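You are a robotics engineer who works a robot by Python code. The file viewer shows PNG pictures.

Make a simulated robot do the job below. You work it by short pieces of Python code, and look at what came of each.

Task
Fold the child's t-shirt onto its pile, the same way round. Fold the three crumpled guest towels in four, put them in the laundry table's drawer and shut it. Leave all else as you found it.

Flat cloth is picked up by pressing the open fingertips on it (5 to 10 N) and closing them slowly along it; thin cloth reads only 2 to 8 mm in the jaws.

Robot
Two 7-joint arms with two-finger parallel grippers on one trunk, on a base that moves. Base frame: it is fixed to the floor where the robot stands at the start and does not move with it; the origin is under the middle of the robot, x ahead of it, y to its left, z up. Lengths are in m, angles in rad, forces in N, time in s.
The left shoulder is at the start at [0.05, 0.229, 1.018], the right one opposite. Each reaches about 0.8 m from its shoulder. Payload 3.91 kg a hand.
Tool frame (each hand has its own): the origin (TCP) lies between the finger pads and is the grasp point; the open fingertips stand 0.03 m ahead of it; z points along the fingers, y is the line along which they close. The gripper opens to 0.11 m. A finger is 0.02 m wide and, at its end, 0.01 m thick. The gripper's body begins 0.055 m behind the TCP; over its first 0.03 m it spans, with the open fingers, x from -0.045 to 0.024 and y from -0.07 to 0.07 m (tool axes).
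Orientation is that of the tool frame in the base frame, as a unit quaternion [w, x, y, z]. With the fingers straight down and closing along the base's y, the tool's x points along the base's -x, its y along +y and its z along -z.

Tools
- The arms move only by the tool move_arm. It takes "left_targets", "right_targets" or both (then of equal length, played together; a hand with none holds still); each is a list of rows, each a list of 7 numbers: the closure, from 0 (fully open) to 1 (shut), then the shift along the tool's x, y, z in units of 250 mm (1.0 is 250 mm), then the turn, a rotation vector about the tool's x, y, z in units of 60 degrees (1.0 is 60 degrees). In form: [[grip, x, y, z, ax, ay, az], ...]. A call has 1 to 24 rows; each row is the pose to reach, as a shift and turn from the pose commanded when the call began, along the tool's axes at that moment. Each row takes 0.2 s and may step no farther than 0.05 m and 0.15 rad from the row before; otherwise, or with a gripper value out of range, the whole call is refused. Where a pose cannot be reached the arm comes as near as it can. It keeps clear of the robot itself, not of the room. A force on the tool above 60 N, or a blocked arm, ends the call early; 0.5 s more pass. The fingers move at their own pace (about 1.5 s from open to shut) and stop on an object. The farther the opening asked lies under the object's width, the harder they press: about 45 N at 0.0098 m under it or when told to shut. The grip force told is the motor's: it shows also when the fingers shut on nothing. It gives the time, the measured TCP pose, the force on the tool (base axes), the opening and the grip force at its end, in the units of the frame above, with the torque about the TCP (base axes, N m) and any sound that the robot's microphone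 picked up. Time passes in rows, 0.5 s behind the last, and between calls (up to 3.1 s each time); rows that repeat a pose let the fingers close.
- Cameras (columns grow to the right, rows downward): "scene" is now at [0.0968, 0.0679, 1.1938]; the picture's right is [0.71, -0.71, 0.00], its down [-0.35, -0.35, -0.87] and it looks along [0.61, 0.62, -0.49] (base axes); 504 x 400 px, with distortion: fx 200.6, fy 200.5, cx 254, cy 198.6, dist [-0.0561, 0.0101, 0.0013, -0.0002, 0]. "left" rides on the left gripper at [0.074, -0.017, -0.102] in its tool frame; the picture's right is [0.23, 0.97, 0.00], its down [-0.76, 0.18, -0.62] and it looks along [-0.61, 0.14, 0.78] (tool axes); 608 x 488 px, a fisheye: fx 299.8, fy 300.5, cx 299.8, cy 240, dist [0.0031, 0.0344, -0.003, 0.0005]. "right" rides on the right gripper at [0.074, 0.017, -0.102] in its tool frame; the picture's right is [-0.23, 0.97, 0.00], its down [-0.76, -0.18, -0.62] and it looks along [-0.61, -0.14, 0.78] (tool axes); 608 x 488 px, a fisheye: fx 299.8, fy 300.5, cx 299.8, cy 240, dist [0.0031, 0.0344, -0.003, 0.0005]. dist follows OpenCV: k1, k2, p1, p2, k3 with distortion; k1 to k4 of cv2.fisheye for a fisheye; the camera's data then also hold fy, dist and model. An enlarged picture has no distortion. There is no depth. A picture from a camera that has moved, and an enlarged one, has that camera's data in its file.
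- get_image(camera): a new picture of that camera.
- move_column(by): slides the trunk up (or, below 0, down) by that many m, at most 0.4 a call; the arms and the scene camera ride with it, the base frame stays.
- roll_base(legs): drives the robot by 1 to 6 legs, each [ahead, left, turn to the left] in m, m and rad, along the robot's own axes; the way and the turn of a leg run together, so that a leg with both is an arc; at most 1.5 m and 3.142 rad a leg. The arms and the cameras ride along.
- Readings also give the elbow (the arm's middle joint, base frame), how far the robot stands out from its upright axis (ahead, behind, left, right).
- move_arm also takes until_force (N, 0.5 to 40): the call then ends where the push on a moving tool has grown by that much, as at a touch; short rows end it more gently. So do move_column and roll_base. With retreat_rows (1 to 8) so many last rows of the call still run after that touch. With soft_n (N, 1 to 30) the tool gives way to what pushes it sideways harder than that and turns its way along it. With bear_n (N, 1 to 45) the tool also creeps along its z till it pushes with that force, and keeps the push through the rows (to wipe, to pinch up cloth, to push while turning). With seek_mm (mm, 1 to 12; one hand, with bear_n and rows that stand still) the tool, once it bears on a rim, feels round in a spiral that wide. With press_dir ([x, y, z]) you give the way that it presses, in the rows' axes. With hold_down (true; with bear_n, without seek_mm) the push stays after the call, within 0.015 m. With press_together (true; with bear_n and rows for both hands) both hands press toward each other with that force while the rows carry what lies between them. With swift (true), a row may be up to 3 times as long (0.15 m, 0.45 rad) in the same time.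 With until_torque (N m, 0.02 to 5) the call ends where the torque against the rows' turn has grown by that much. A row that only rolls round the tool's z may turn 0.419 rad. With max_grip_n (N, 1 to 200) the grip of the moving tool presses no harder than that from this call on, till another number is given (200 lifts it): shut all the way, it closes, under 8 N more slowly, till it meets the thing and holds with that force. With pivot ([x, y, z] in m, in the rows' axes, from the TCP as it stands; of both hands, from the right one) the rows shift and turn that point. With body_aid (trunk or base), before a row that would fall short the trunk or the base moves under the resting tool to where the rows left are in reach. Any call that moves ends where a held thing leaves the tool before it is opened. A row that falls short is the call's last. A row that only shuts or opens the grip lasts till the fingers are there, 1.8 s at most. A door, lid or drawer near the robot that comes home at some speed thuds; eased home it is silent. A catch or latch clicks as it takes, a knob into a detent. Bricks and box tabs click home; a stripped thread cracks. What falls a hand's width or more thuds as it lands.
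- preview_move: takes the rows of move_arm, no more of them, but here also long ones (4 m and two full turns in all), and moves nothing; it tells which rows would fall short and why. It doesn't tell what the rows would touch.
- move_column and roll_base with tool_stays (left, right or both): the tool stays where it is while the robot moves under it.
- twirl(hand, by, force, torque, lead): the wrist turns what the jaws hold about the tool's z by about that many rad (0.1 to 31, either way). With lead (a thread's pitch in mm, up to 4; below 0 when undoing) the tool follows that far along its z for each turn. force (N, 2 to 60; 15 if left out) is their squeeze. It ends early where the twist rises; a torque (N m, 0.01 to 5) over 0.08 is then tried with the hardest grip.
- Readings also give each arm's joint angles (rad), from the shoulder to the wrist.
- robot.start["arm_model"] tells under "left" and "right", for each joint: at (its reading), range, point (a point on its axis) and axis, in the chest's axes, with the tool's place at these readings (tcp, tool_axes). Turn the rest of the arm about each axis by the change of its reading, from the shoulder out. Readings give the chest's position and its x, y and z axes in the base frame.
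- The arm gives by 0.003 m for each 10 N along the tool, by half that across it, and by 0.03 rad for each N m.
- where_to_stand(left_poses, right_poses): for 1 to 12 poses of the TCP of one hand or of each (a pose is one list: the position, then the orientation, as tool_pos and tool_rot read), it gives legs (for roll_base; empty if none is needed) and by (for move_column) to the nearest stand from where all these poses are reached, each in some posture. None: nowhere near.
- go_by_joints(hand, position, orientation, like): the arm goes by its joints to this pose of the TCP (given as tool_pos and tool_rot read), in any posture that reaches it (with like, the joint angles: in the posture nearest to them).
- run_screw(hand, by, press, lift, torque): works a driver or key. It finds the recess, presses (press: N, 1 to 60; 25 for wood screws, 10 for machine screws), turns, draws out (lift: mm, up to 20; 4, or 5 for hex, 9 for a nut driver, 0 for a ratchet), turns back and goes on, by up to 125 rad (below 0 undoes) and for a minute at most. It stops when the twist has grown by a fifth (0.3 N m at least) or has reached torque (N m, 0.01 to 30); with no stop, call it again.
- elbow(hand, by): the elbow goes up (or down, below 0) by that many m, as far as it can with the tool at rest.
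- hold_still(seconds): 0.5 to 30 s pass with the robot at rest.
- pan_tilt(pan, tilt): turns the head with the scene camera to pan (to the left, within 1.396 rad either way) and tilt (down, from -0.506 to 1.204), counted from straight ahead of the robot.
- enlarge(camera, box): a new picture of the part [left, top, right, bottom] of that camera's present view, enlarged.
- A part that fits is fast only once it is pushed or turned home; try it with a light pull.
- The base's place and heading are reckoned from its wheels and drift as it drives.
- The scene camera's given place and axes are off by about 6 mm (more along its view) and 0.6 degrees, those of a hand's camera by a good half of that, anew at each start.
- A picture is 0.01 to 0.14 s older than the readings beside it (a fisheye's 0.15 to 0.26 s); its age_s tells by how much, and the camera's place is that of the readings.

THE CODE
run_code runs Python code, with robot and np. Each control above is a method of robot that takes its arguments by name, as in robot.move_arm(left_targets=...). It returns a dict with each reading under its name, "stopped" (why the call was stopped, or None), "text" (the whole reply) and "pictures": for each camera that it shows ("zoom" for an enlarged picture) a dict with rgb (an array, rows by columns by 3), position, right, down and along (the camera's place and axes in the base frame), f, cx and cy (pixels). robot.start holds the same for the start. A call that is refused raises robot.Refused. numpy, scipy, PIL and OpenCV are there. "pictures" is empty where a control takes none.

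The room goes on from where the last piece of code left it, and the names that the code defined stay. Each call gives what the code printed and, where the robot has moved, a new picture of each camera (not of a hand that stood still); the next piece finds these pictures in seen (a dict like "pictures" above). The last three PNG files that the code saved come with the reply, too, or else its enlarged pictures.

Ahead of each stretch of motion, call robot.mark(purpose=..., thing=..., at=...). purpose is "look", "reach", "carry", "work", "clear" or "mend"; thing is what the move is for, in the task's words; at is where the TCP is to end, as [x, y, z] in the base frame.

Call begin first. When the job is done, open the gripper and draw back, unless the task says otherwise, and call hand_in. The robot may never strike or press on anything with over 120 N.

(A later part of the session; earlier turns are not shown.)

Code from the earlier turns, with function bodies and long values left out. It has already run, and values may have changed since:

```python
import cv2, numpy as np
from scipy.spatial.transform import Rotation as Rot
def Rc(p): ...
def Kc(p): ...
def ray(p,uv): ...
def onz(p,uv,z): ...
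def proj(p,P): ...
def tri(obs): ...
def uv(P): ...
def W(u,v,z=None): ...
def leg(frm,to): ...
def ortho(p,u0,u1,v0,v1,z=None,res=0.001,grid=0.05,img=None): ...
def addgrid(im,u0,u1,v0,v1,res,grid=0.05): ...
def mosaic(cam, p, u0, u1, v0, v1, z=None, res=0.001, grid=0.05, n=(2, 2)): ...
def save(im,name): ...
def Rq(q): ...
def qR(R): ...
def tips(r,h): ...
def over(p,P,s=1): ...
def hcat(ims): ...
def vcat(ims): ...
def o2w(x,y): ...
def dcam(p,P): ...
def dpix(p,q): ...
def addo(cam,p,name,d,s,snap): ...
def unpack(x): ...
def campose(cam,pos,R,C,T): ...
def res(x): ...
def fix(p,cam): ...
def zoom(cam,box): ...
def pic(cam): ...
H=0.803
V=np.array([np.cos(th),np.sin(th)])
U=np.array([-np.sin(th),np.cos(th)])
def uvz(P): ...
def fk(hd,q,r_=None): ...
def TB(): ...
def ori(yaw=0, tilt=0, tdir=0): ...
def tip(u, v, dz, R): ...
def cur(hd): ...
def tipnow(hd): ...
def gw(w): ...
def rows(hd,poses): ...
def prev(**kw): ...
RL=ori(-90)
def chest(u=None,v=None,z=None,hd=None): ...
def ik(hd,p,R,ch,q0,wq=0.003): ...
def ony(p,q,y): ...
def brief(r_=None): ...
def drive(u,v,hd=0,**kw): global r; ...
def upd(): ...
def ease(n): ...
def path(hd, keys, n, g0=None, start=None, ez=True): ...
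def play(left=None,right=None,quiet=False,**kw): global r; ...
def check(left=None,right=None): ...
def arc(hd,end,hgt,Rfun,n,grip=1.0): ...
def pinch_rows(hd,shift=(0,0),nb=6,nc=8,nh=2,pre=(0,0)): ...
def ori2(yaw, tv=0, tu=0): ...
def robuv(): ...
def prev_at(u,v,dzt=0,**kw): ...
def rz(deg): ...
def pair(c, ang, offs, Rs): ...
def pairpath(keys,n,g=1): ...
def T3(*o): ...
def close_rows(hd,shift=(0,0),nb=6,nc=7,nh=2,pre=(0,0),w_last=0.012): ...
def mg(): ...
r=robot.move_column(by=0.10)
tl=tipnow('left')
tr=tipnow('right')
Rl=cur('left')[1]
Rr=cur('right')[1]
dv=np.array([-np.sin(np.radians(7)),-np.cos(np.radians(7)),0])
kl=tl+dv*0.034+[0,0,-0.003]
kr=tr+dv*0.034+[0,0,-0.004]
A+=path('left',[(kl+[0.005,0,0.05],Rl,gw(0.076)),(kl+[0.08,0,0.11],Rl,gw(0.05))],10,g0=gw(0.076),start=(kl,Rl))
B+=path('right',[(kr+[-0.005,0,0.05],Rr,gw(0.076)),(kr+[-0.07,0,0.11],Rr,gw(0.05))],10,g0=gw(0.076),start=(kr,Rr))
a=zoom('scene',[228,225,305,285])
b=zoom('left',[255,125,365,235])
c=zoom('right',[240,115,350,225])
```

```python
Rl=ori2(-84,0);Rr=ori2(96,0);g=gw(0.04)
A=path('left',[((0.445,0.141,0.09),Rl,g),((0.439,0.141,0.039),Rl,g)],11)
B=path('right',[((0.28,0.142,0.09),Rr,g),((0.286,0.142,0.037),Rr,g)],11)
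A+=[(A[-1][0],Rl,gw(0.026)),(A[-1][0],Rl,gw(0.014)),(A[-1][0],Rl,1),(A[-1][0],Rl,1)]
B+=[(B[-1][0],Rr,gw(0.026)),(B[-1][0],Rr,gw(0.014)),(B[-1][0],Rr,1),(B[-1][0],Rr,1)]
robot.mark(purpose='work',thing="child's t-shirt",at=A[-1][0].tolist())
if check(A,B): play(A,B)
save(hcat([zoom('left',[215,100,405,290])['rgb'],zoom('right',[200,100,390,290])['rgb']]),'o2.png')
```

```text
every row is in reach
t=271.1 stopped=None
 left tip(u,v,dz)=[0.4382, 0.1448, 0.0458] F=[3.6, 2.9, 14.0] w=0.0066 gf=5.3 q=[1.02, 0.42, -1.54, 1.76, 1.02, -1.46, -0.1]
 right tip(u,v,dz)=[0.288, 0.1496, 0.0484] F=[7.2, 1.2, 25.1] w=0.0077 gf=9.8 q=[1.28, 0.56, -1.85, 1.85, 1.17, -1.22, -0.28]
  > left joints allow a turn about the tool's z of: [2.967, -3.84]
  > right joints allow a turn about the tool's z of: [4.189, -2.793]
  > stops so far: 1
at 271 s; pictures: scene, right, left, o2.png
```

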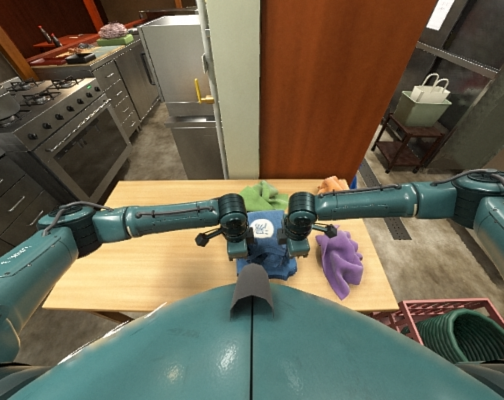

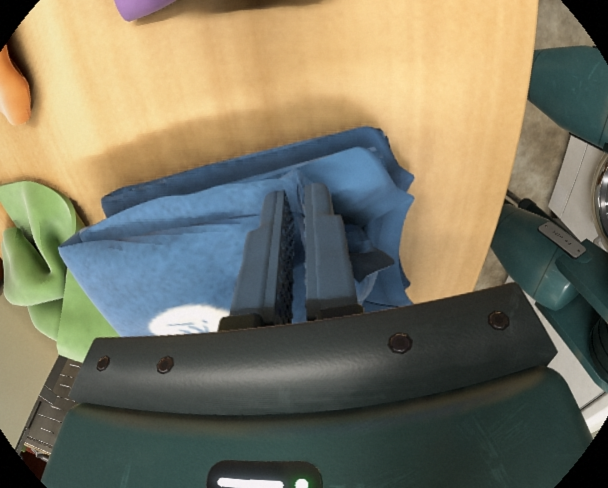

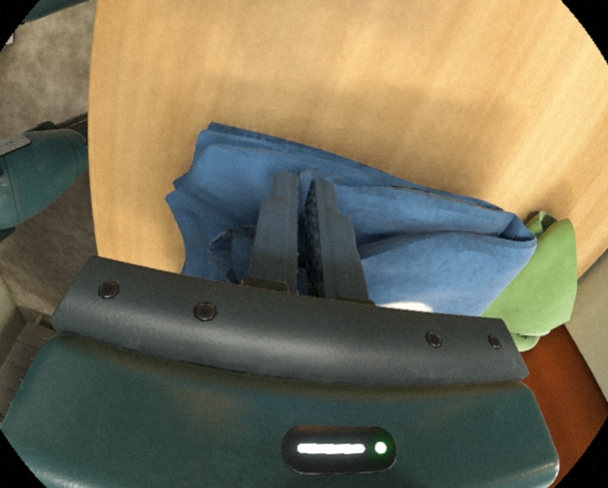

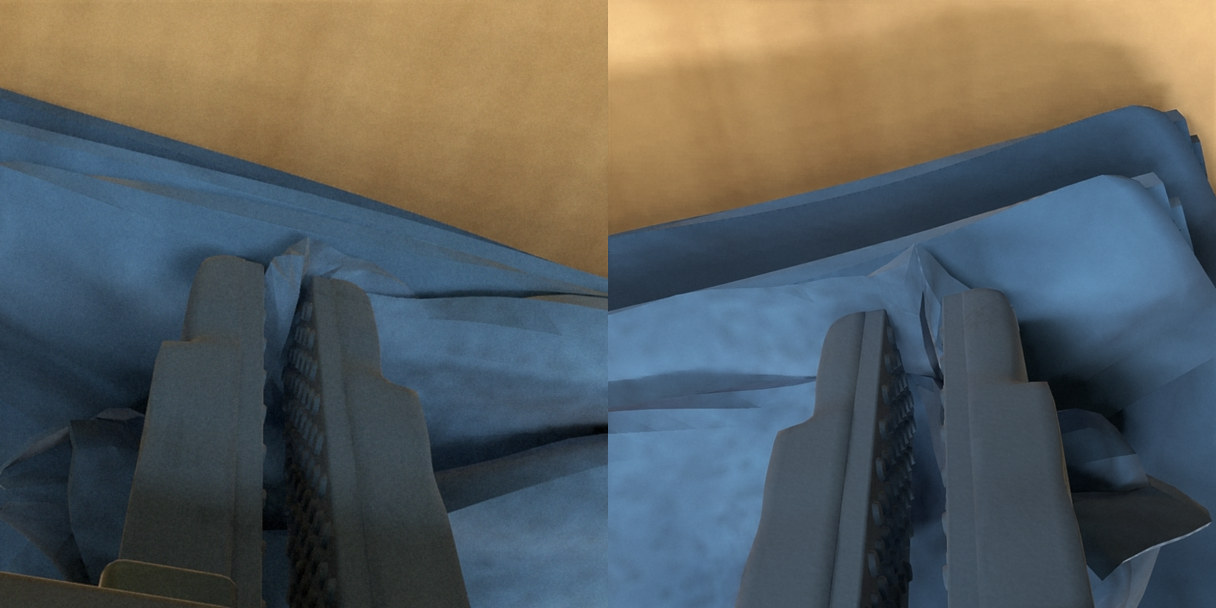

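```python
CMD={'left':(A[-1][0],Rl),'right':(B[-1][0],Rr)}
def rows(hd,poses):
    p0,R0=CMD.get(hd) or cur(hd);out=[]
    for p,R,g in poses:
        out.append([float(g),*((R0.T@(p-p0))/0.25).tolist(),*(Rot.from_matrix(R0.T@R).as_rotvec()/np.radians(60)).tolist()])
    return out
_play=play
def play(left=None,right=None,quiet=False,**kw):
    o=_play(left,right,quiet,**kw)
    for hd,ps in(('left',left),('right',right)):
        if ps is not None:
            CMD.pop(hd,None)
            if r['stopped'] is None and not any(k in kw for k in('bear_n','soft_n','until_force')) and 'short' not in r['text'] and np.linalg.norm(r[hd+'_wrist_force'])>3.5: CMD[hd]=(ps[-1][0],ps[-1][1])
    return o
A=path('left',[((0.439,0.142,0.06),Rl,1),((0.439,0.112,0.066),Rl,1)],10)
B=path('right',[((0.285,0.146,0.06),Rr,1),((0.277,0.122,0.066),Rr,1)],10)
if check(A,B): play(A,B,max_grip_n=mg())
save(hcat([zoom('left',[180,60,560,330])['rgb'],zoom('right',[50,60,430,330])['rgb']]),'o2.png')
```

```text
every row is in reach
t=273.5 stopped=None
 left tip(u,v,dz)=[0.4389, 0.112, 0.0658] F=[0.1, -0.5, -0.4] w=0.0024 gf=44.7 q=[1.04, 0.45, -1.55, 1.9, 1.05, -1.52, 0.0]
 right tip(u,v,dz)=[0.2773, 0.1226, 0.0665] F=[0.0, 0.1, 0.2] w=0.0024 gf=44.9 q=[1.31, 0.62, -1.84, 1.97, 1.19, -1.27, -0.24]
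  > left joints allow a turn about the tool's z of: [3.142, -3.491]
  > right joints allow a turn about the tool's z of: [3.84, -2.793]
  > stops so far: 1
at 274 s; pictures: scene, right, left, o2.png
```

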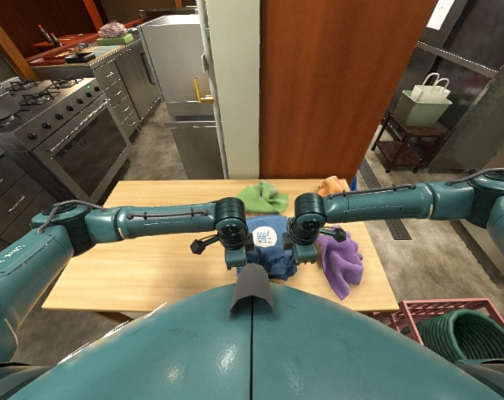

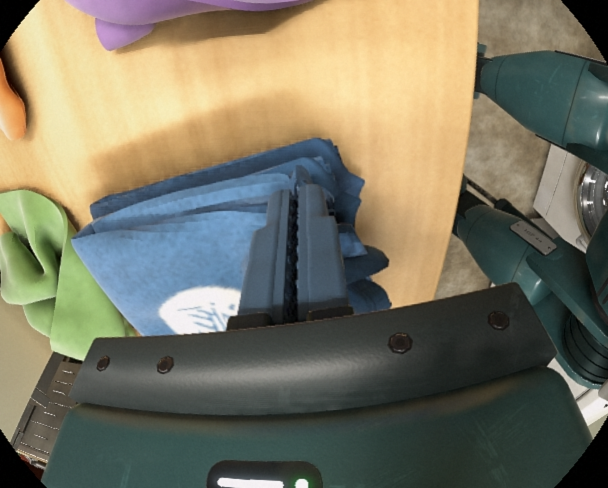

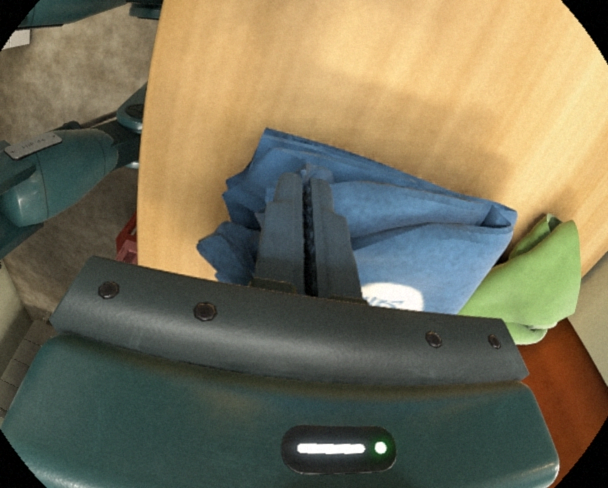

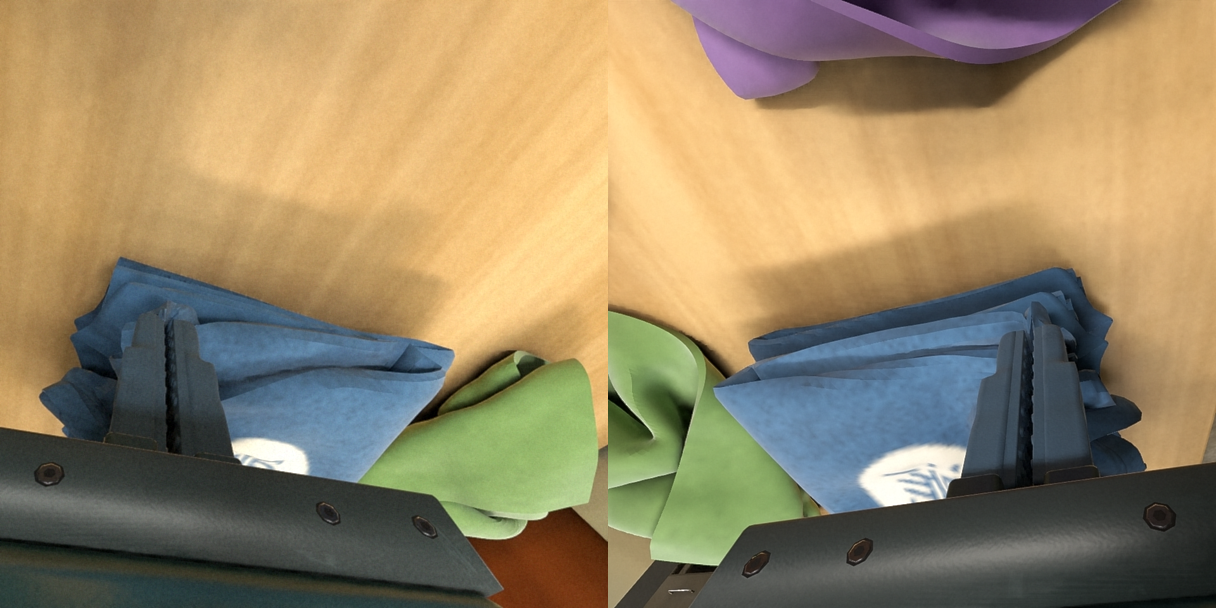

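```python
kl=np.array([0.440,0.114,0.048]);kr=np.array([0.276,0.125,0.048])
A=path('left',[(kl,Rl,1)],3);B=path('right',[(kr,Rr,1)],3)
for i in range(7):
    w=0.008+0.034*(i+1)/7;s=(w-0.003)/2
    A.append((tip(*(kl+dv*s),Rl),Rl,gw(w)));B.append((tip(*(kr+dv*s),Rr),Rr,gw(w)))
kl=kl+dv*s;kr=kr+dv*s;g=gw(0.042)
A+=path('left',[(kl+[0.005,0,0.05],Rl,g),(kl+[0.10,0.02,0.12],Rl,g)],10,g0=g,start=(kl,Rl))
B+=path('right',[(kr+[-0.005,0,0.05],Rr,g),(kr+[-0.08,0.02,0.13],Rr,g)],10,g0=g,start=(kr,Rr))
robot.mark(purpose='clear',thing="child's t-shirt",at=A[-1][0].tolist())
if check(A,B): play(A,B)
save(hcat([zoom('left',[150,90,460,330])['rgb'],zoom('right',[140,90,450,330])['rgb']]),'o2.png')
save(cv2.resize(zoom('scene',[220,200,310,290])['rgb'],None,fx=2,fy=2,interpolation=cv2.INTER_CUBIC),'o1.png')
```

```text
every row is in reach
t=278.2 stopped=None
 left tip(u,v,dz)=[0.5374, 0.1148, 0.1681] F=[-0.1, -0.3, -0.1] w=0.0423 gf=0.2 q=[1.16, 0.79, -1.36, 2.18, 1.29, -1.66, -0.12]
 right tip(u,v,dz)=[0.1939, 0.1258, 0.1773] F=[-0.2, -0.3, 0.5] w=0.0420 gf=0.0 q=[1.52, 0.95, -1.72, 2.17, 1.44, -1.43, -0.45]
  > left joints allow a turn about the tool's z of: [2.793, -3.142]
  > right joints allow a turn about the tool's z of: [3.491, -2.443]
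  > stops so far: 1
at 278 s; pictures: scene, right, left, o2.png, o1.png
```

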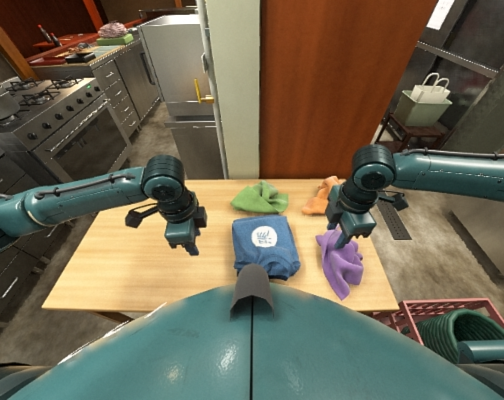

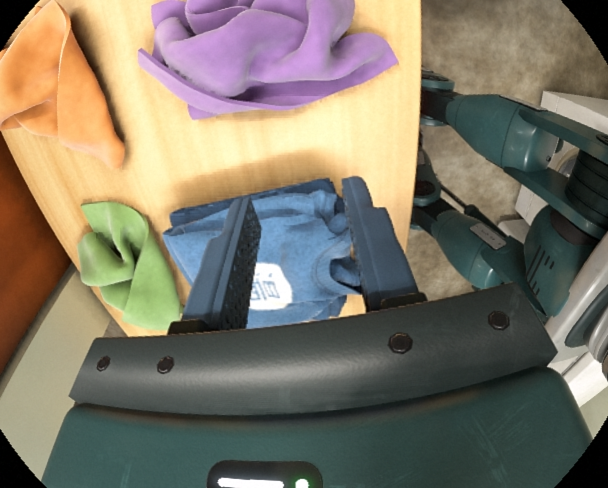

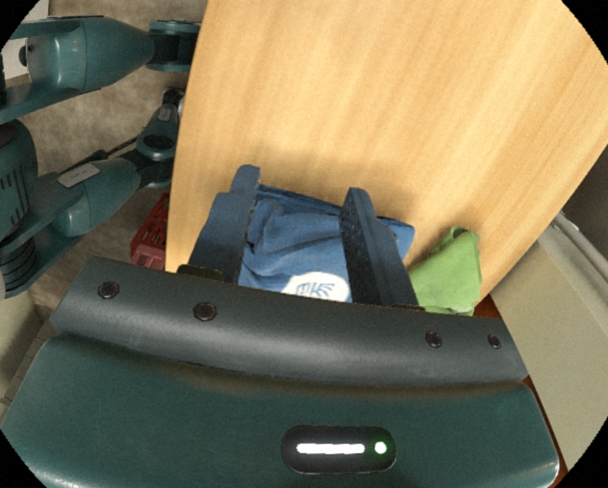

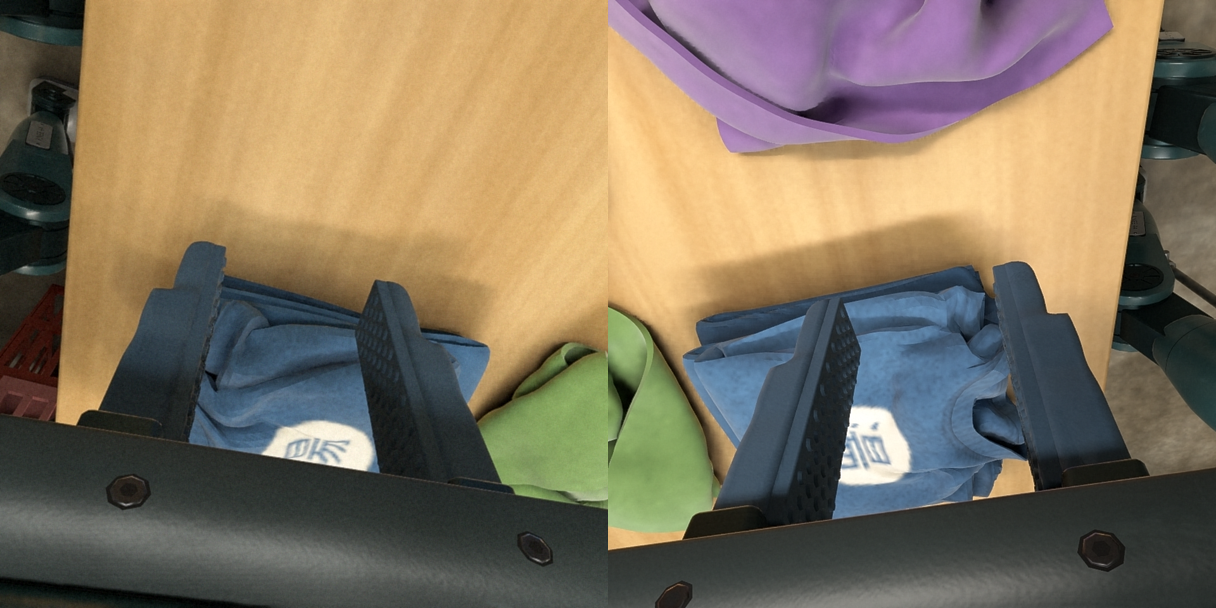

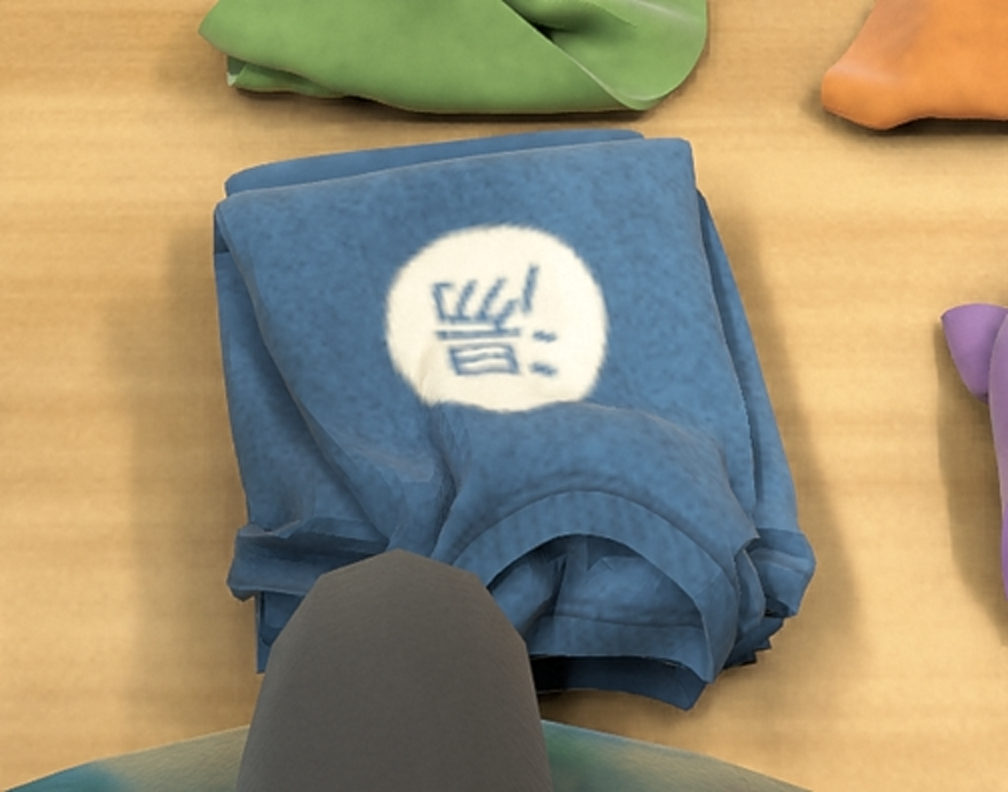

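```python
a=zoom('scene',[220,200,310,290]);b=zoom('left',[230,170,430,310]);c=zoom('right',[150,160,380,330])
save(hcat([cv2.resize(b['rgb'],None,fx=1.4,fy=1.4,interpolation=cv2.INTER_CUBIC),cv2.resize(c['rgb'],None,fx=1.4,fy=1.4,interpolation=cv2.INTER_CUBIC)]),'o2.png')
def sweep(ps,u0,u1,v0,v1,zs,res=0.0007,win=13):
    cost=[]
    for z_ in zs:
        g_=[cv2.cvtColor(ortho(p,u0,u1,v0,v1,H+z_,res,0),cv2.COLOR_RGB2GRAY).astype(np.float32) for p in ps]
        g_=[cv2.GaussianBlur(x,(0,0),0.8)-cv2.GaussianBlur(x,(0,0),4) for x in g_]
        f=lambda x:cv2.boxFilter(x,-1,(win,win))
        cs=[f(g_[0]*y)/np.sqrt(f(g_[0]**2)*f(y*y)+0.05) for y in g_[1:]]
        cost.append(np.max(cs,0))
    cost=np.array([cv2.GaussianBlur(x,(0,0),3) for x in cost]);return np.array(zs)[cost.argmax(0)],cost.max(0)
hm,cf_=sweep([a,b,c],0.24,0.5,0.05,0.32,np.arange(0.0,0.10,0.0015))
im=cv2.applyColorMap(np.clip((hm-0.03)/0.06*255,0,255).astype(np.uint8),cv2.COLORMAP_JET)[:,:,::-1].copy();im[cf_<0.4]=0
save(hcat([cv2.resize(addgrid(im,0.24,0.5,0.05,0.32,0.0007,0.05),None,fx=1.5,fy=1.5),cv2.resize(ortho(a,0.24,0.5,0.05,0.32,H+0.055,0.0007),None,fx=1.5,fy=1.5)]),'o1.png')
print(np.percentile(hm[(cf_>0.5)&(hm>0.035)],[10,50,75,90,97]))
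```

```text
[0.0435 0.0675 0.075  0.0915 0.0975]
at 278 s; pictures: o2.png, o1.png
```

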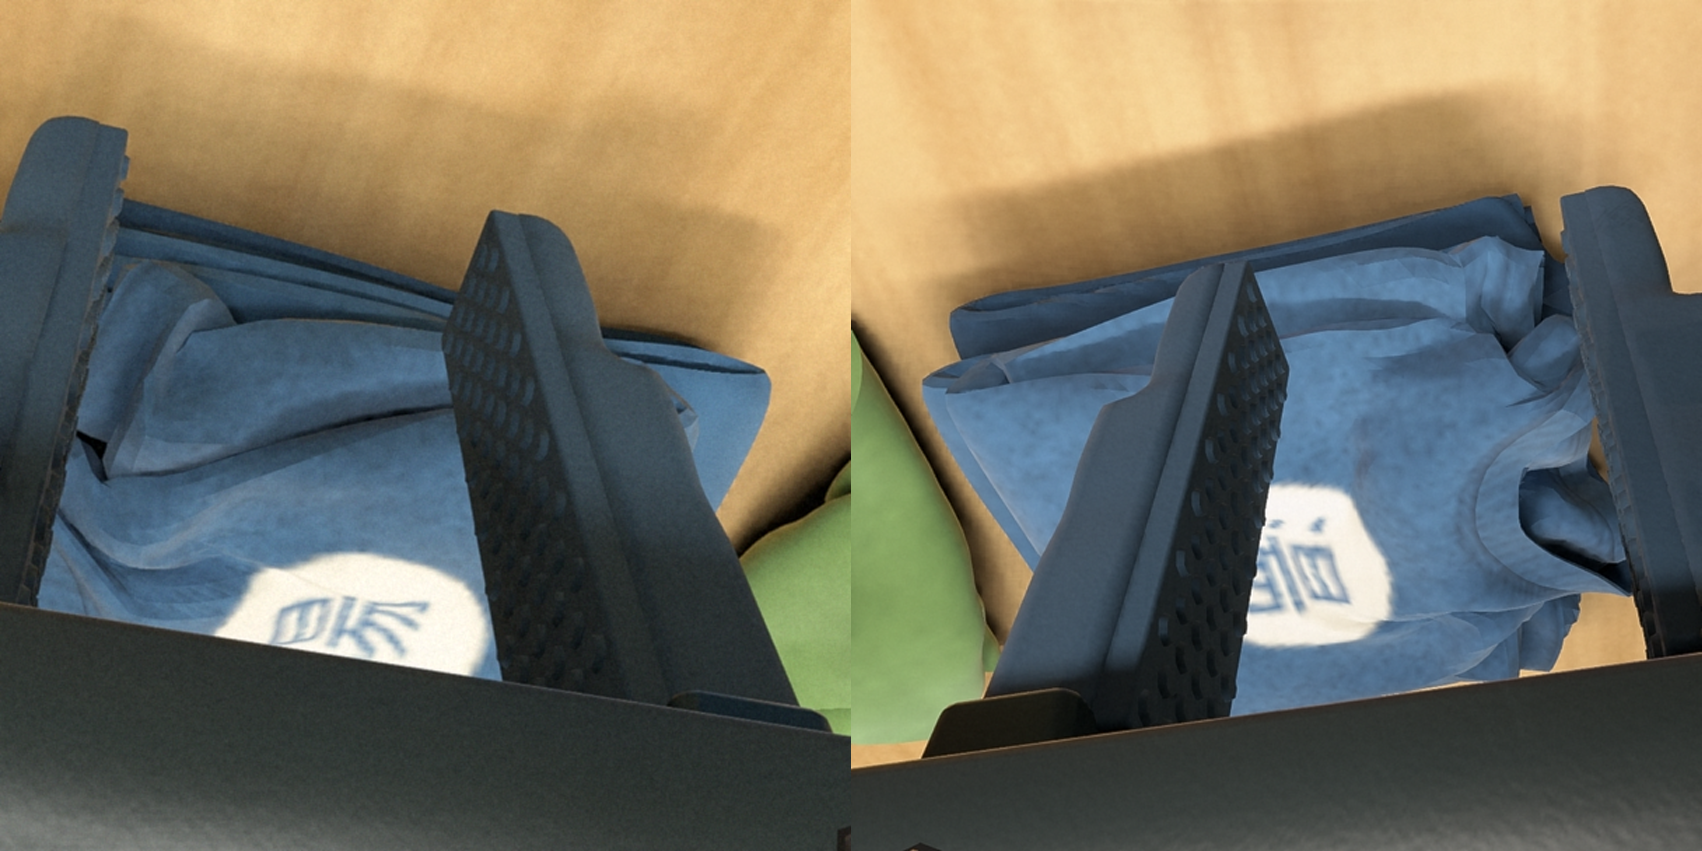

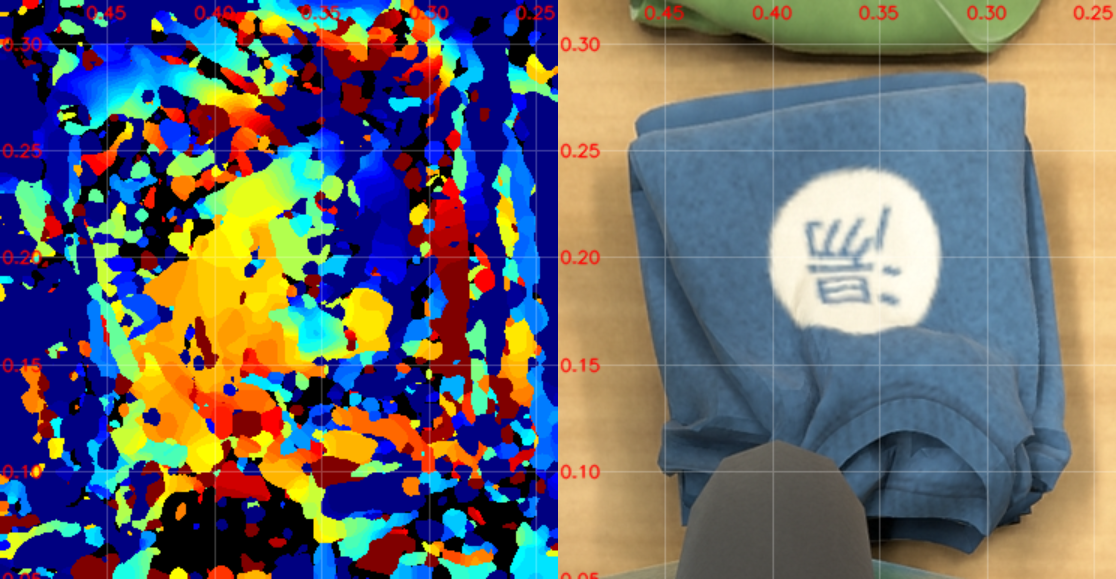

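```python
Rl=ori2(-172,0);Rr=ori2(8,14);g=gw(0.10)
A=path('left',[((0.45,0.23,0.14),ori2(-140,0),g),((0.382,0.245,0.11),Rl,g),((0.378,0.245,0.068),Rl,g)],14)
B=path('right',[((0.29,0.108,0.14),ori2(45,8),g),((0.352,0.10,0.115),Rr,g),((0.356,0.105,0.07),Rr,g)],14)
robot.mark(purpose='work',thing="child's t-shirt",at=tip(0.382,0.272,0.052,Rl).tolist())
if check(A,B):
    play(A,B)
    pl,_=cur('left');pr,_=cur('right');ax=np.r_[-dv[0]*U-dv[1]*V,0]
    A=[(pl,Rl,g)]*10+[(pl+ax*0.028*t,Rl,g) for t in ease(8)];B=[(pr,Rr,g)]*18
    play(A,B,bear_n=4)
save(hcat([zoom('left',[140,90,480,330])['rgb'],zoom('right',[130,90,470,330])['rgb']]),'o2.png')
```

```text
every row is in reach
Traceback (most recent call last):
  File "code82", line 7, in <module>
    play(A,B)
    ~~~~^^^^^
  File "code79", line 10, in play
    o=_play(left,right,quiet,**kw)
  File "code18", line 20, in play
    r=robot.move_arm(**a,**kw)
Refused: row 7 steps farther than a row can; nothing moved
at 278 s; pictures: scene
```

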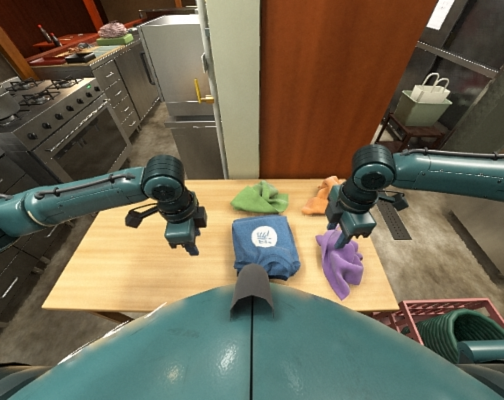

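```python
def need(hd,keys,v=0.035,w=0.14,start=None,g0=None):
    for n in range(3,80):
        ps=path(hd,keys,n,start=start,g0=g0)
        q=[cur(hd) if start is None else (tip(*start[0],start[1]),start[1])]+[(p,R) for p,R,_ in ps]
        if all(np.linalg.norm(q[i+1][0]-q[i][0])<=v and Rot.from_matrix(q[i][1].T@q[i+1][1]).magnitude()<=w for i in range(n)): return n
    return 80
def go(left=None,right=None,v=0.035,n=None,quiet=False,force=False,**kw):
    n=max([n or 0]+[need(hd,k,v) for hd,k in(('left',left),('right',right)) if k is not None])
    A=None if left is None else path('left',left,n);B=None if right is None else path('right',right,n)
    parts=int(np.ceil(n/24));cuts=np.linspace(0,n,parts+1).astype(int)
    for i in range(parts):
        a_=None if A is None else A[cuts[i]:cuts[i+1]];b_=None if B is None else B[cuts[i]:cuts[i+1]]
        ar={hd+'_targets':rows(hd,ps) for hd,ps in(('left',a_),('right',b_)) if ps is not None}
        t=robot.preview_move(**ar)['text']
        if 'fall short' in t and not force: print('NOT MOVED part',i,t);return False
        play(a_,b_,quiet=quiet or i<parts-1,**kw)
        if r['stopped']: brief();return False
    return True
if go(left=[((0.45,0.23,0.14),ori2(-140,0),g),((0.382,0.245,0.11),Rl,g),((0.378,0.245,0.068),Rl,g)],right=[((0.29,0.108,0.14),ori2(45,8),g),((0.352,0.10,0.115),Rr,g),((0.356,0.105,0.07),Rr,g)]):
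    pl,_=cur('left');pr,_=cur('right');ax=np.r_[-dv[0]*U-dv[1]*V,0]
    A=[(pl,Rl,g)]*10+[(pl+ax*0.028*t,Rl,g) for t in ease(8)];B=[(pr,Rr,g)]*18
    play(A,B,bear_n=4)
save(hcat([zoom('left',[140,90,480,330])['rgb'],zoom('right',[130,90,470,330])['rgb']]),'o2.png')
```

```text
t=281.9 stopped=None
 left tip(u,v,dz)=[0.378, 0.2449, 0.0675] F=[-0.2, -0.4, 0.2] w=0.0998 gf=0.0 q=[1.2, 0.12, -1.57, 1.22, 1.24, -1.41, -1.87]
 right tip(u,v,dz)=[0.3558, 0.1043, 0.0693] F=[-0.9, -0.5, 0.9] w=0.1001 gf=0.0 q=[1.13, 0.4, -1.76, 2.04, 0.81, -1.5, 1.59]
  > left joints allow a turn about the tool's z of: [1.047, -5.411]
  > right joints allow a turn about the tool's z of: [2.269, -5.236]
  > stops so far: 1
t=286.0 stopped=None
 left tip(u,v,dz)=[0.3822, 0.2731, 0.0512] F=[-1.0, -0.7, 1.2] w=0.0998 gf=0.0 q=[1.18, 0.07, -1.56, 1.04, 1.25, -1.37, -2.0]
 right tip(u,v,dz)=[0.3551, 0.1075, 0.0575] F=[-0.1, -0.1, 1.4] w=0.1001 gf=0.1 q=[1.11, 0.4, -1.77, 2.01, 0.78, -1.47, 1.59]
  > left joints allow a turn about the tool's z of: [1.047, -5.585]
  > right joints allow a turn about the tool's z of: [2.269, -5.236]
  > stops so far: 1
at 286 s; pictures: scene, right, left, o2.png
```

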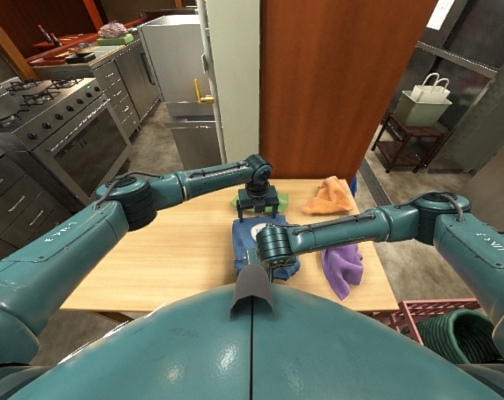

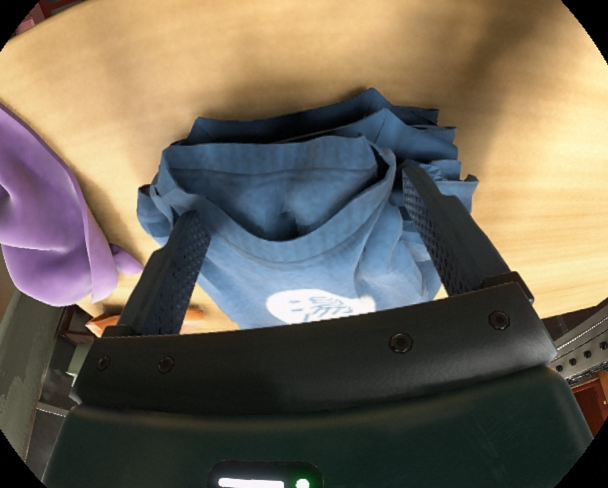

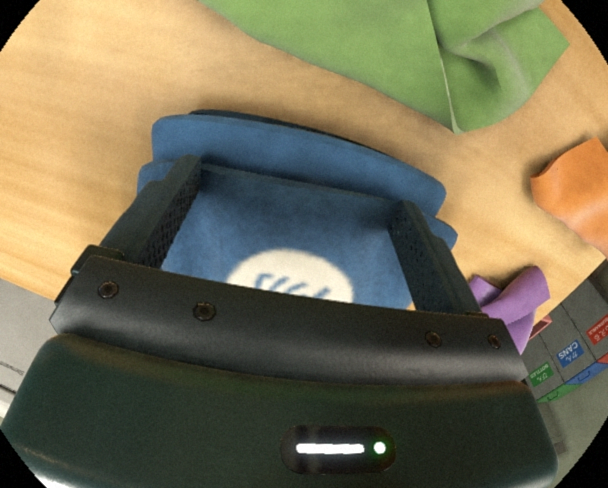

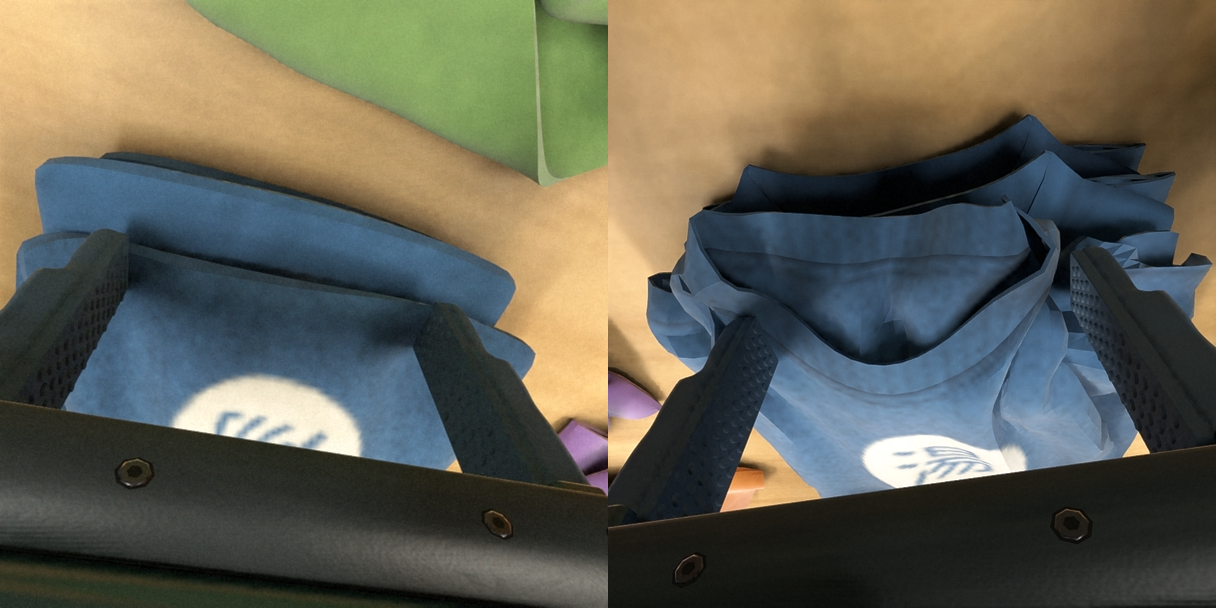

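```python
tl=tipnow('left');tr=tipnow('right')
robot.mark(purpose='clear',thing="child's t-shirt",at=tip(0.55,0.27,0.19,RL).tolist())
go(left=[(tl+[0,0,0.05],Rl,g),((0.56,0.27,0.19),ori2(-100,0),gw(0.08))],right=[(tr+[0,0,0.05],Rr,g),((0.15,0.14,0.21),ori2(20,0),gw(0.08))])
save(cv2.resize(zoom('scene',[220,200,310,290])['rgb'],None,fx=2,fy=2,interpolation=cv2.INTER_CUBIC),'o1.png')
save(hcat([cv2.resize(zoom('scene',[222,172,297,222])['rgb'],None,fx=1.5,fy=1.5,interpolation=cv2.INTER_CUBIC),zoom('left',[160,120,480,330])['rgb']]),'o2.png')
```

```text
t=289.3 stopped=None
 left tip(u,v,dz)=[0.56, 0.2698, 0.1893] F=[-0.6, -0.2, 0.1] w=0.0808 gf=0.1 q=[1.29, 0.62, -1.32, 1.57, 1.34, -1.65, -0.84]
 right tip(u,v,dz)=[0.15, 0.1407, 0.2105] F=[0.0, 0.1, 0.6] w=0.0794 gf=0.0 q=[1.39, 1.07, -1.45, 2.14, 1.48, -1.58, 0.7]
  > left joints allow a turn about the tool's z of: [2.094, -4.014]
  > right joints allow a turn about the tool's z of: [2.269, -3.665]
  > stops so far: 1
at 289 s; pictures: scene, right, left, o1.png, o2.png
```

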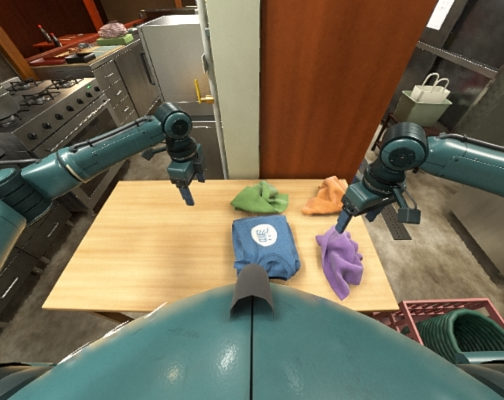

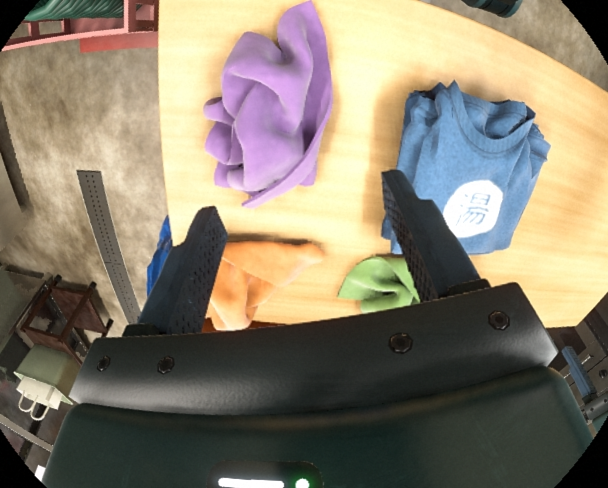

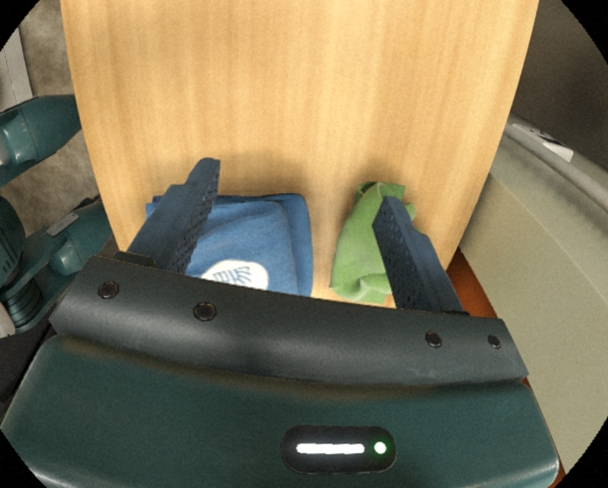

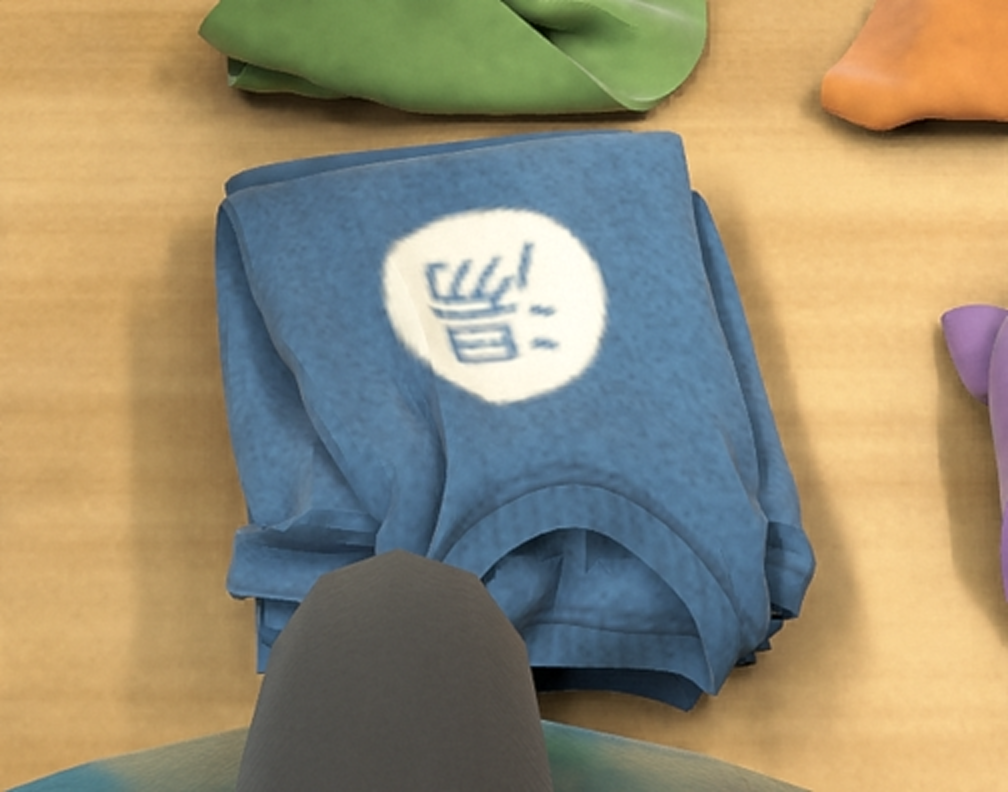

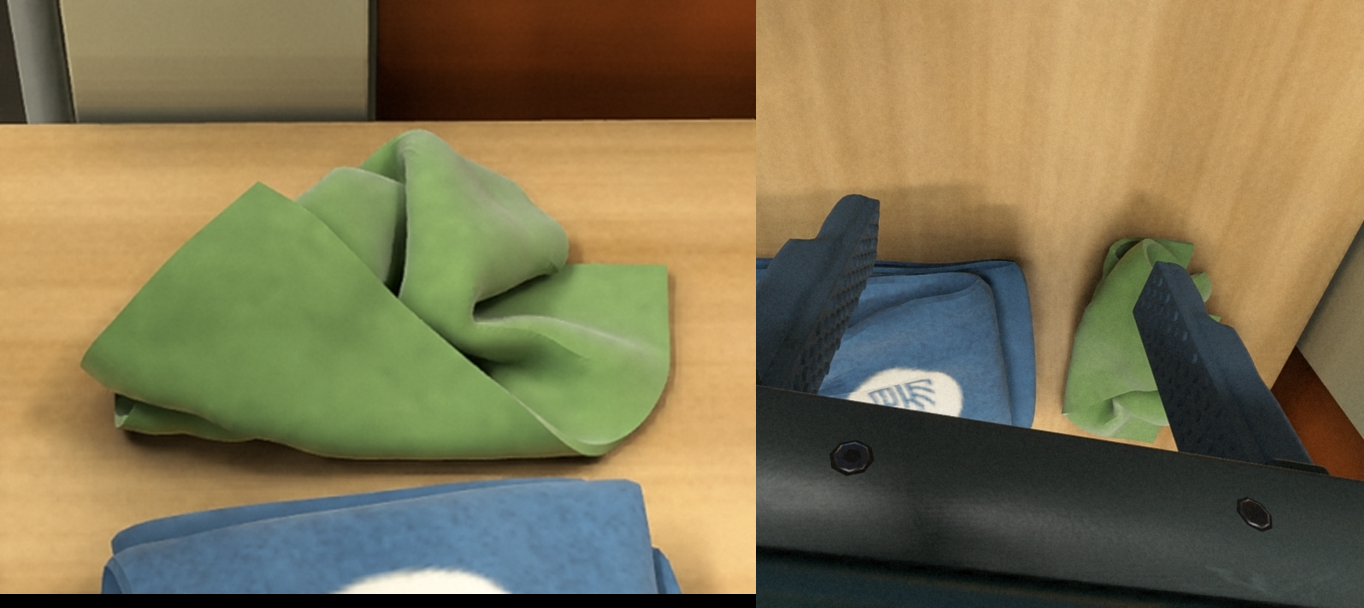

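```python
def big(p,s=2): return cv2.resize(p['rgb'],None,fx=s,fy=s,interpolation=cv2.INTER_CUBIC)
ga=zoom('scene',[222,172,297,222]);gb=zoom('left',[315,170,455,310]);gc=zoom('right',[325,230,425,320])
save(hcat([big(ga,1.5),gb['rgb'],gc['rgb']]),'o1.png')
oa=zoom('scene',[292,165,367,225]);oc=zoom('right',[190,215,340,340])
save(hcat([big(oa,1.5),oc['rgb']]),'o2.png')
pa=zoom('scene',[300,215,385,305]);pc=zoom('right',[170,0,370,215])
save(hcat([big(pa,2),big(pc,1.4)]),'o3.png')
```

```text
at 289 s; pictures: o1.png, o2.png, o3.png
```

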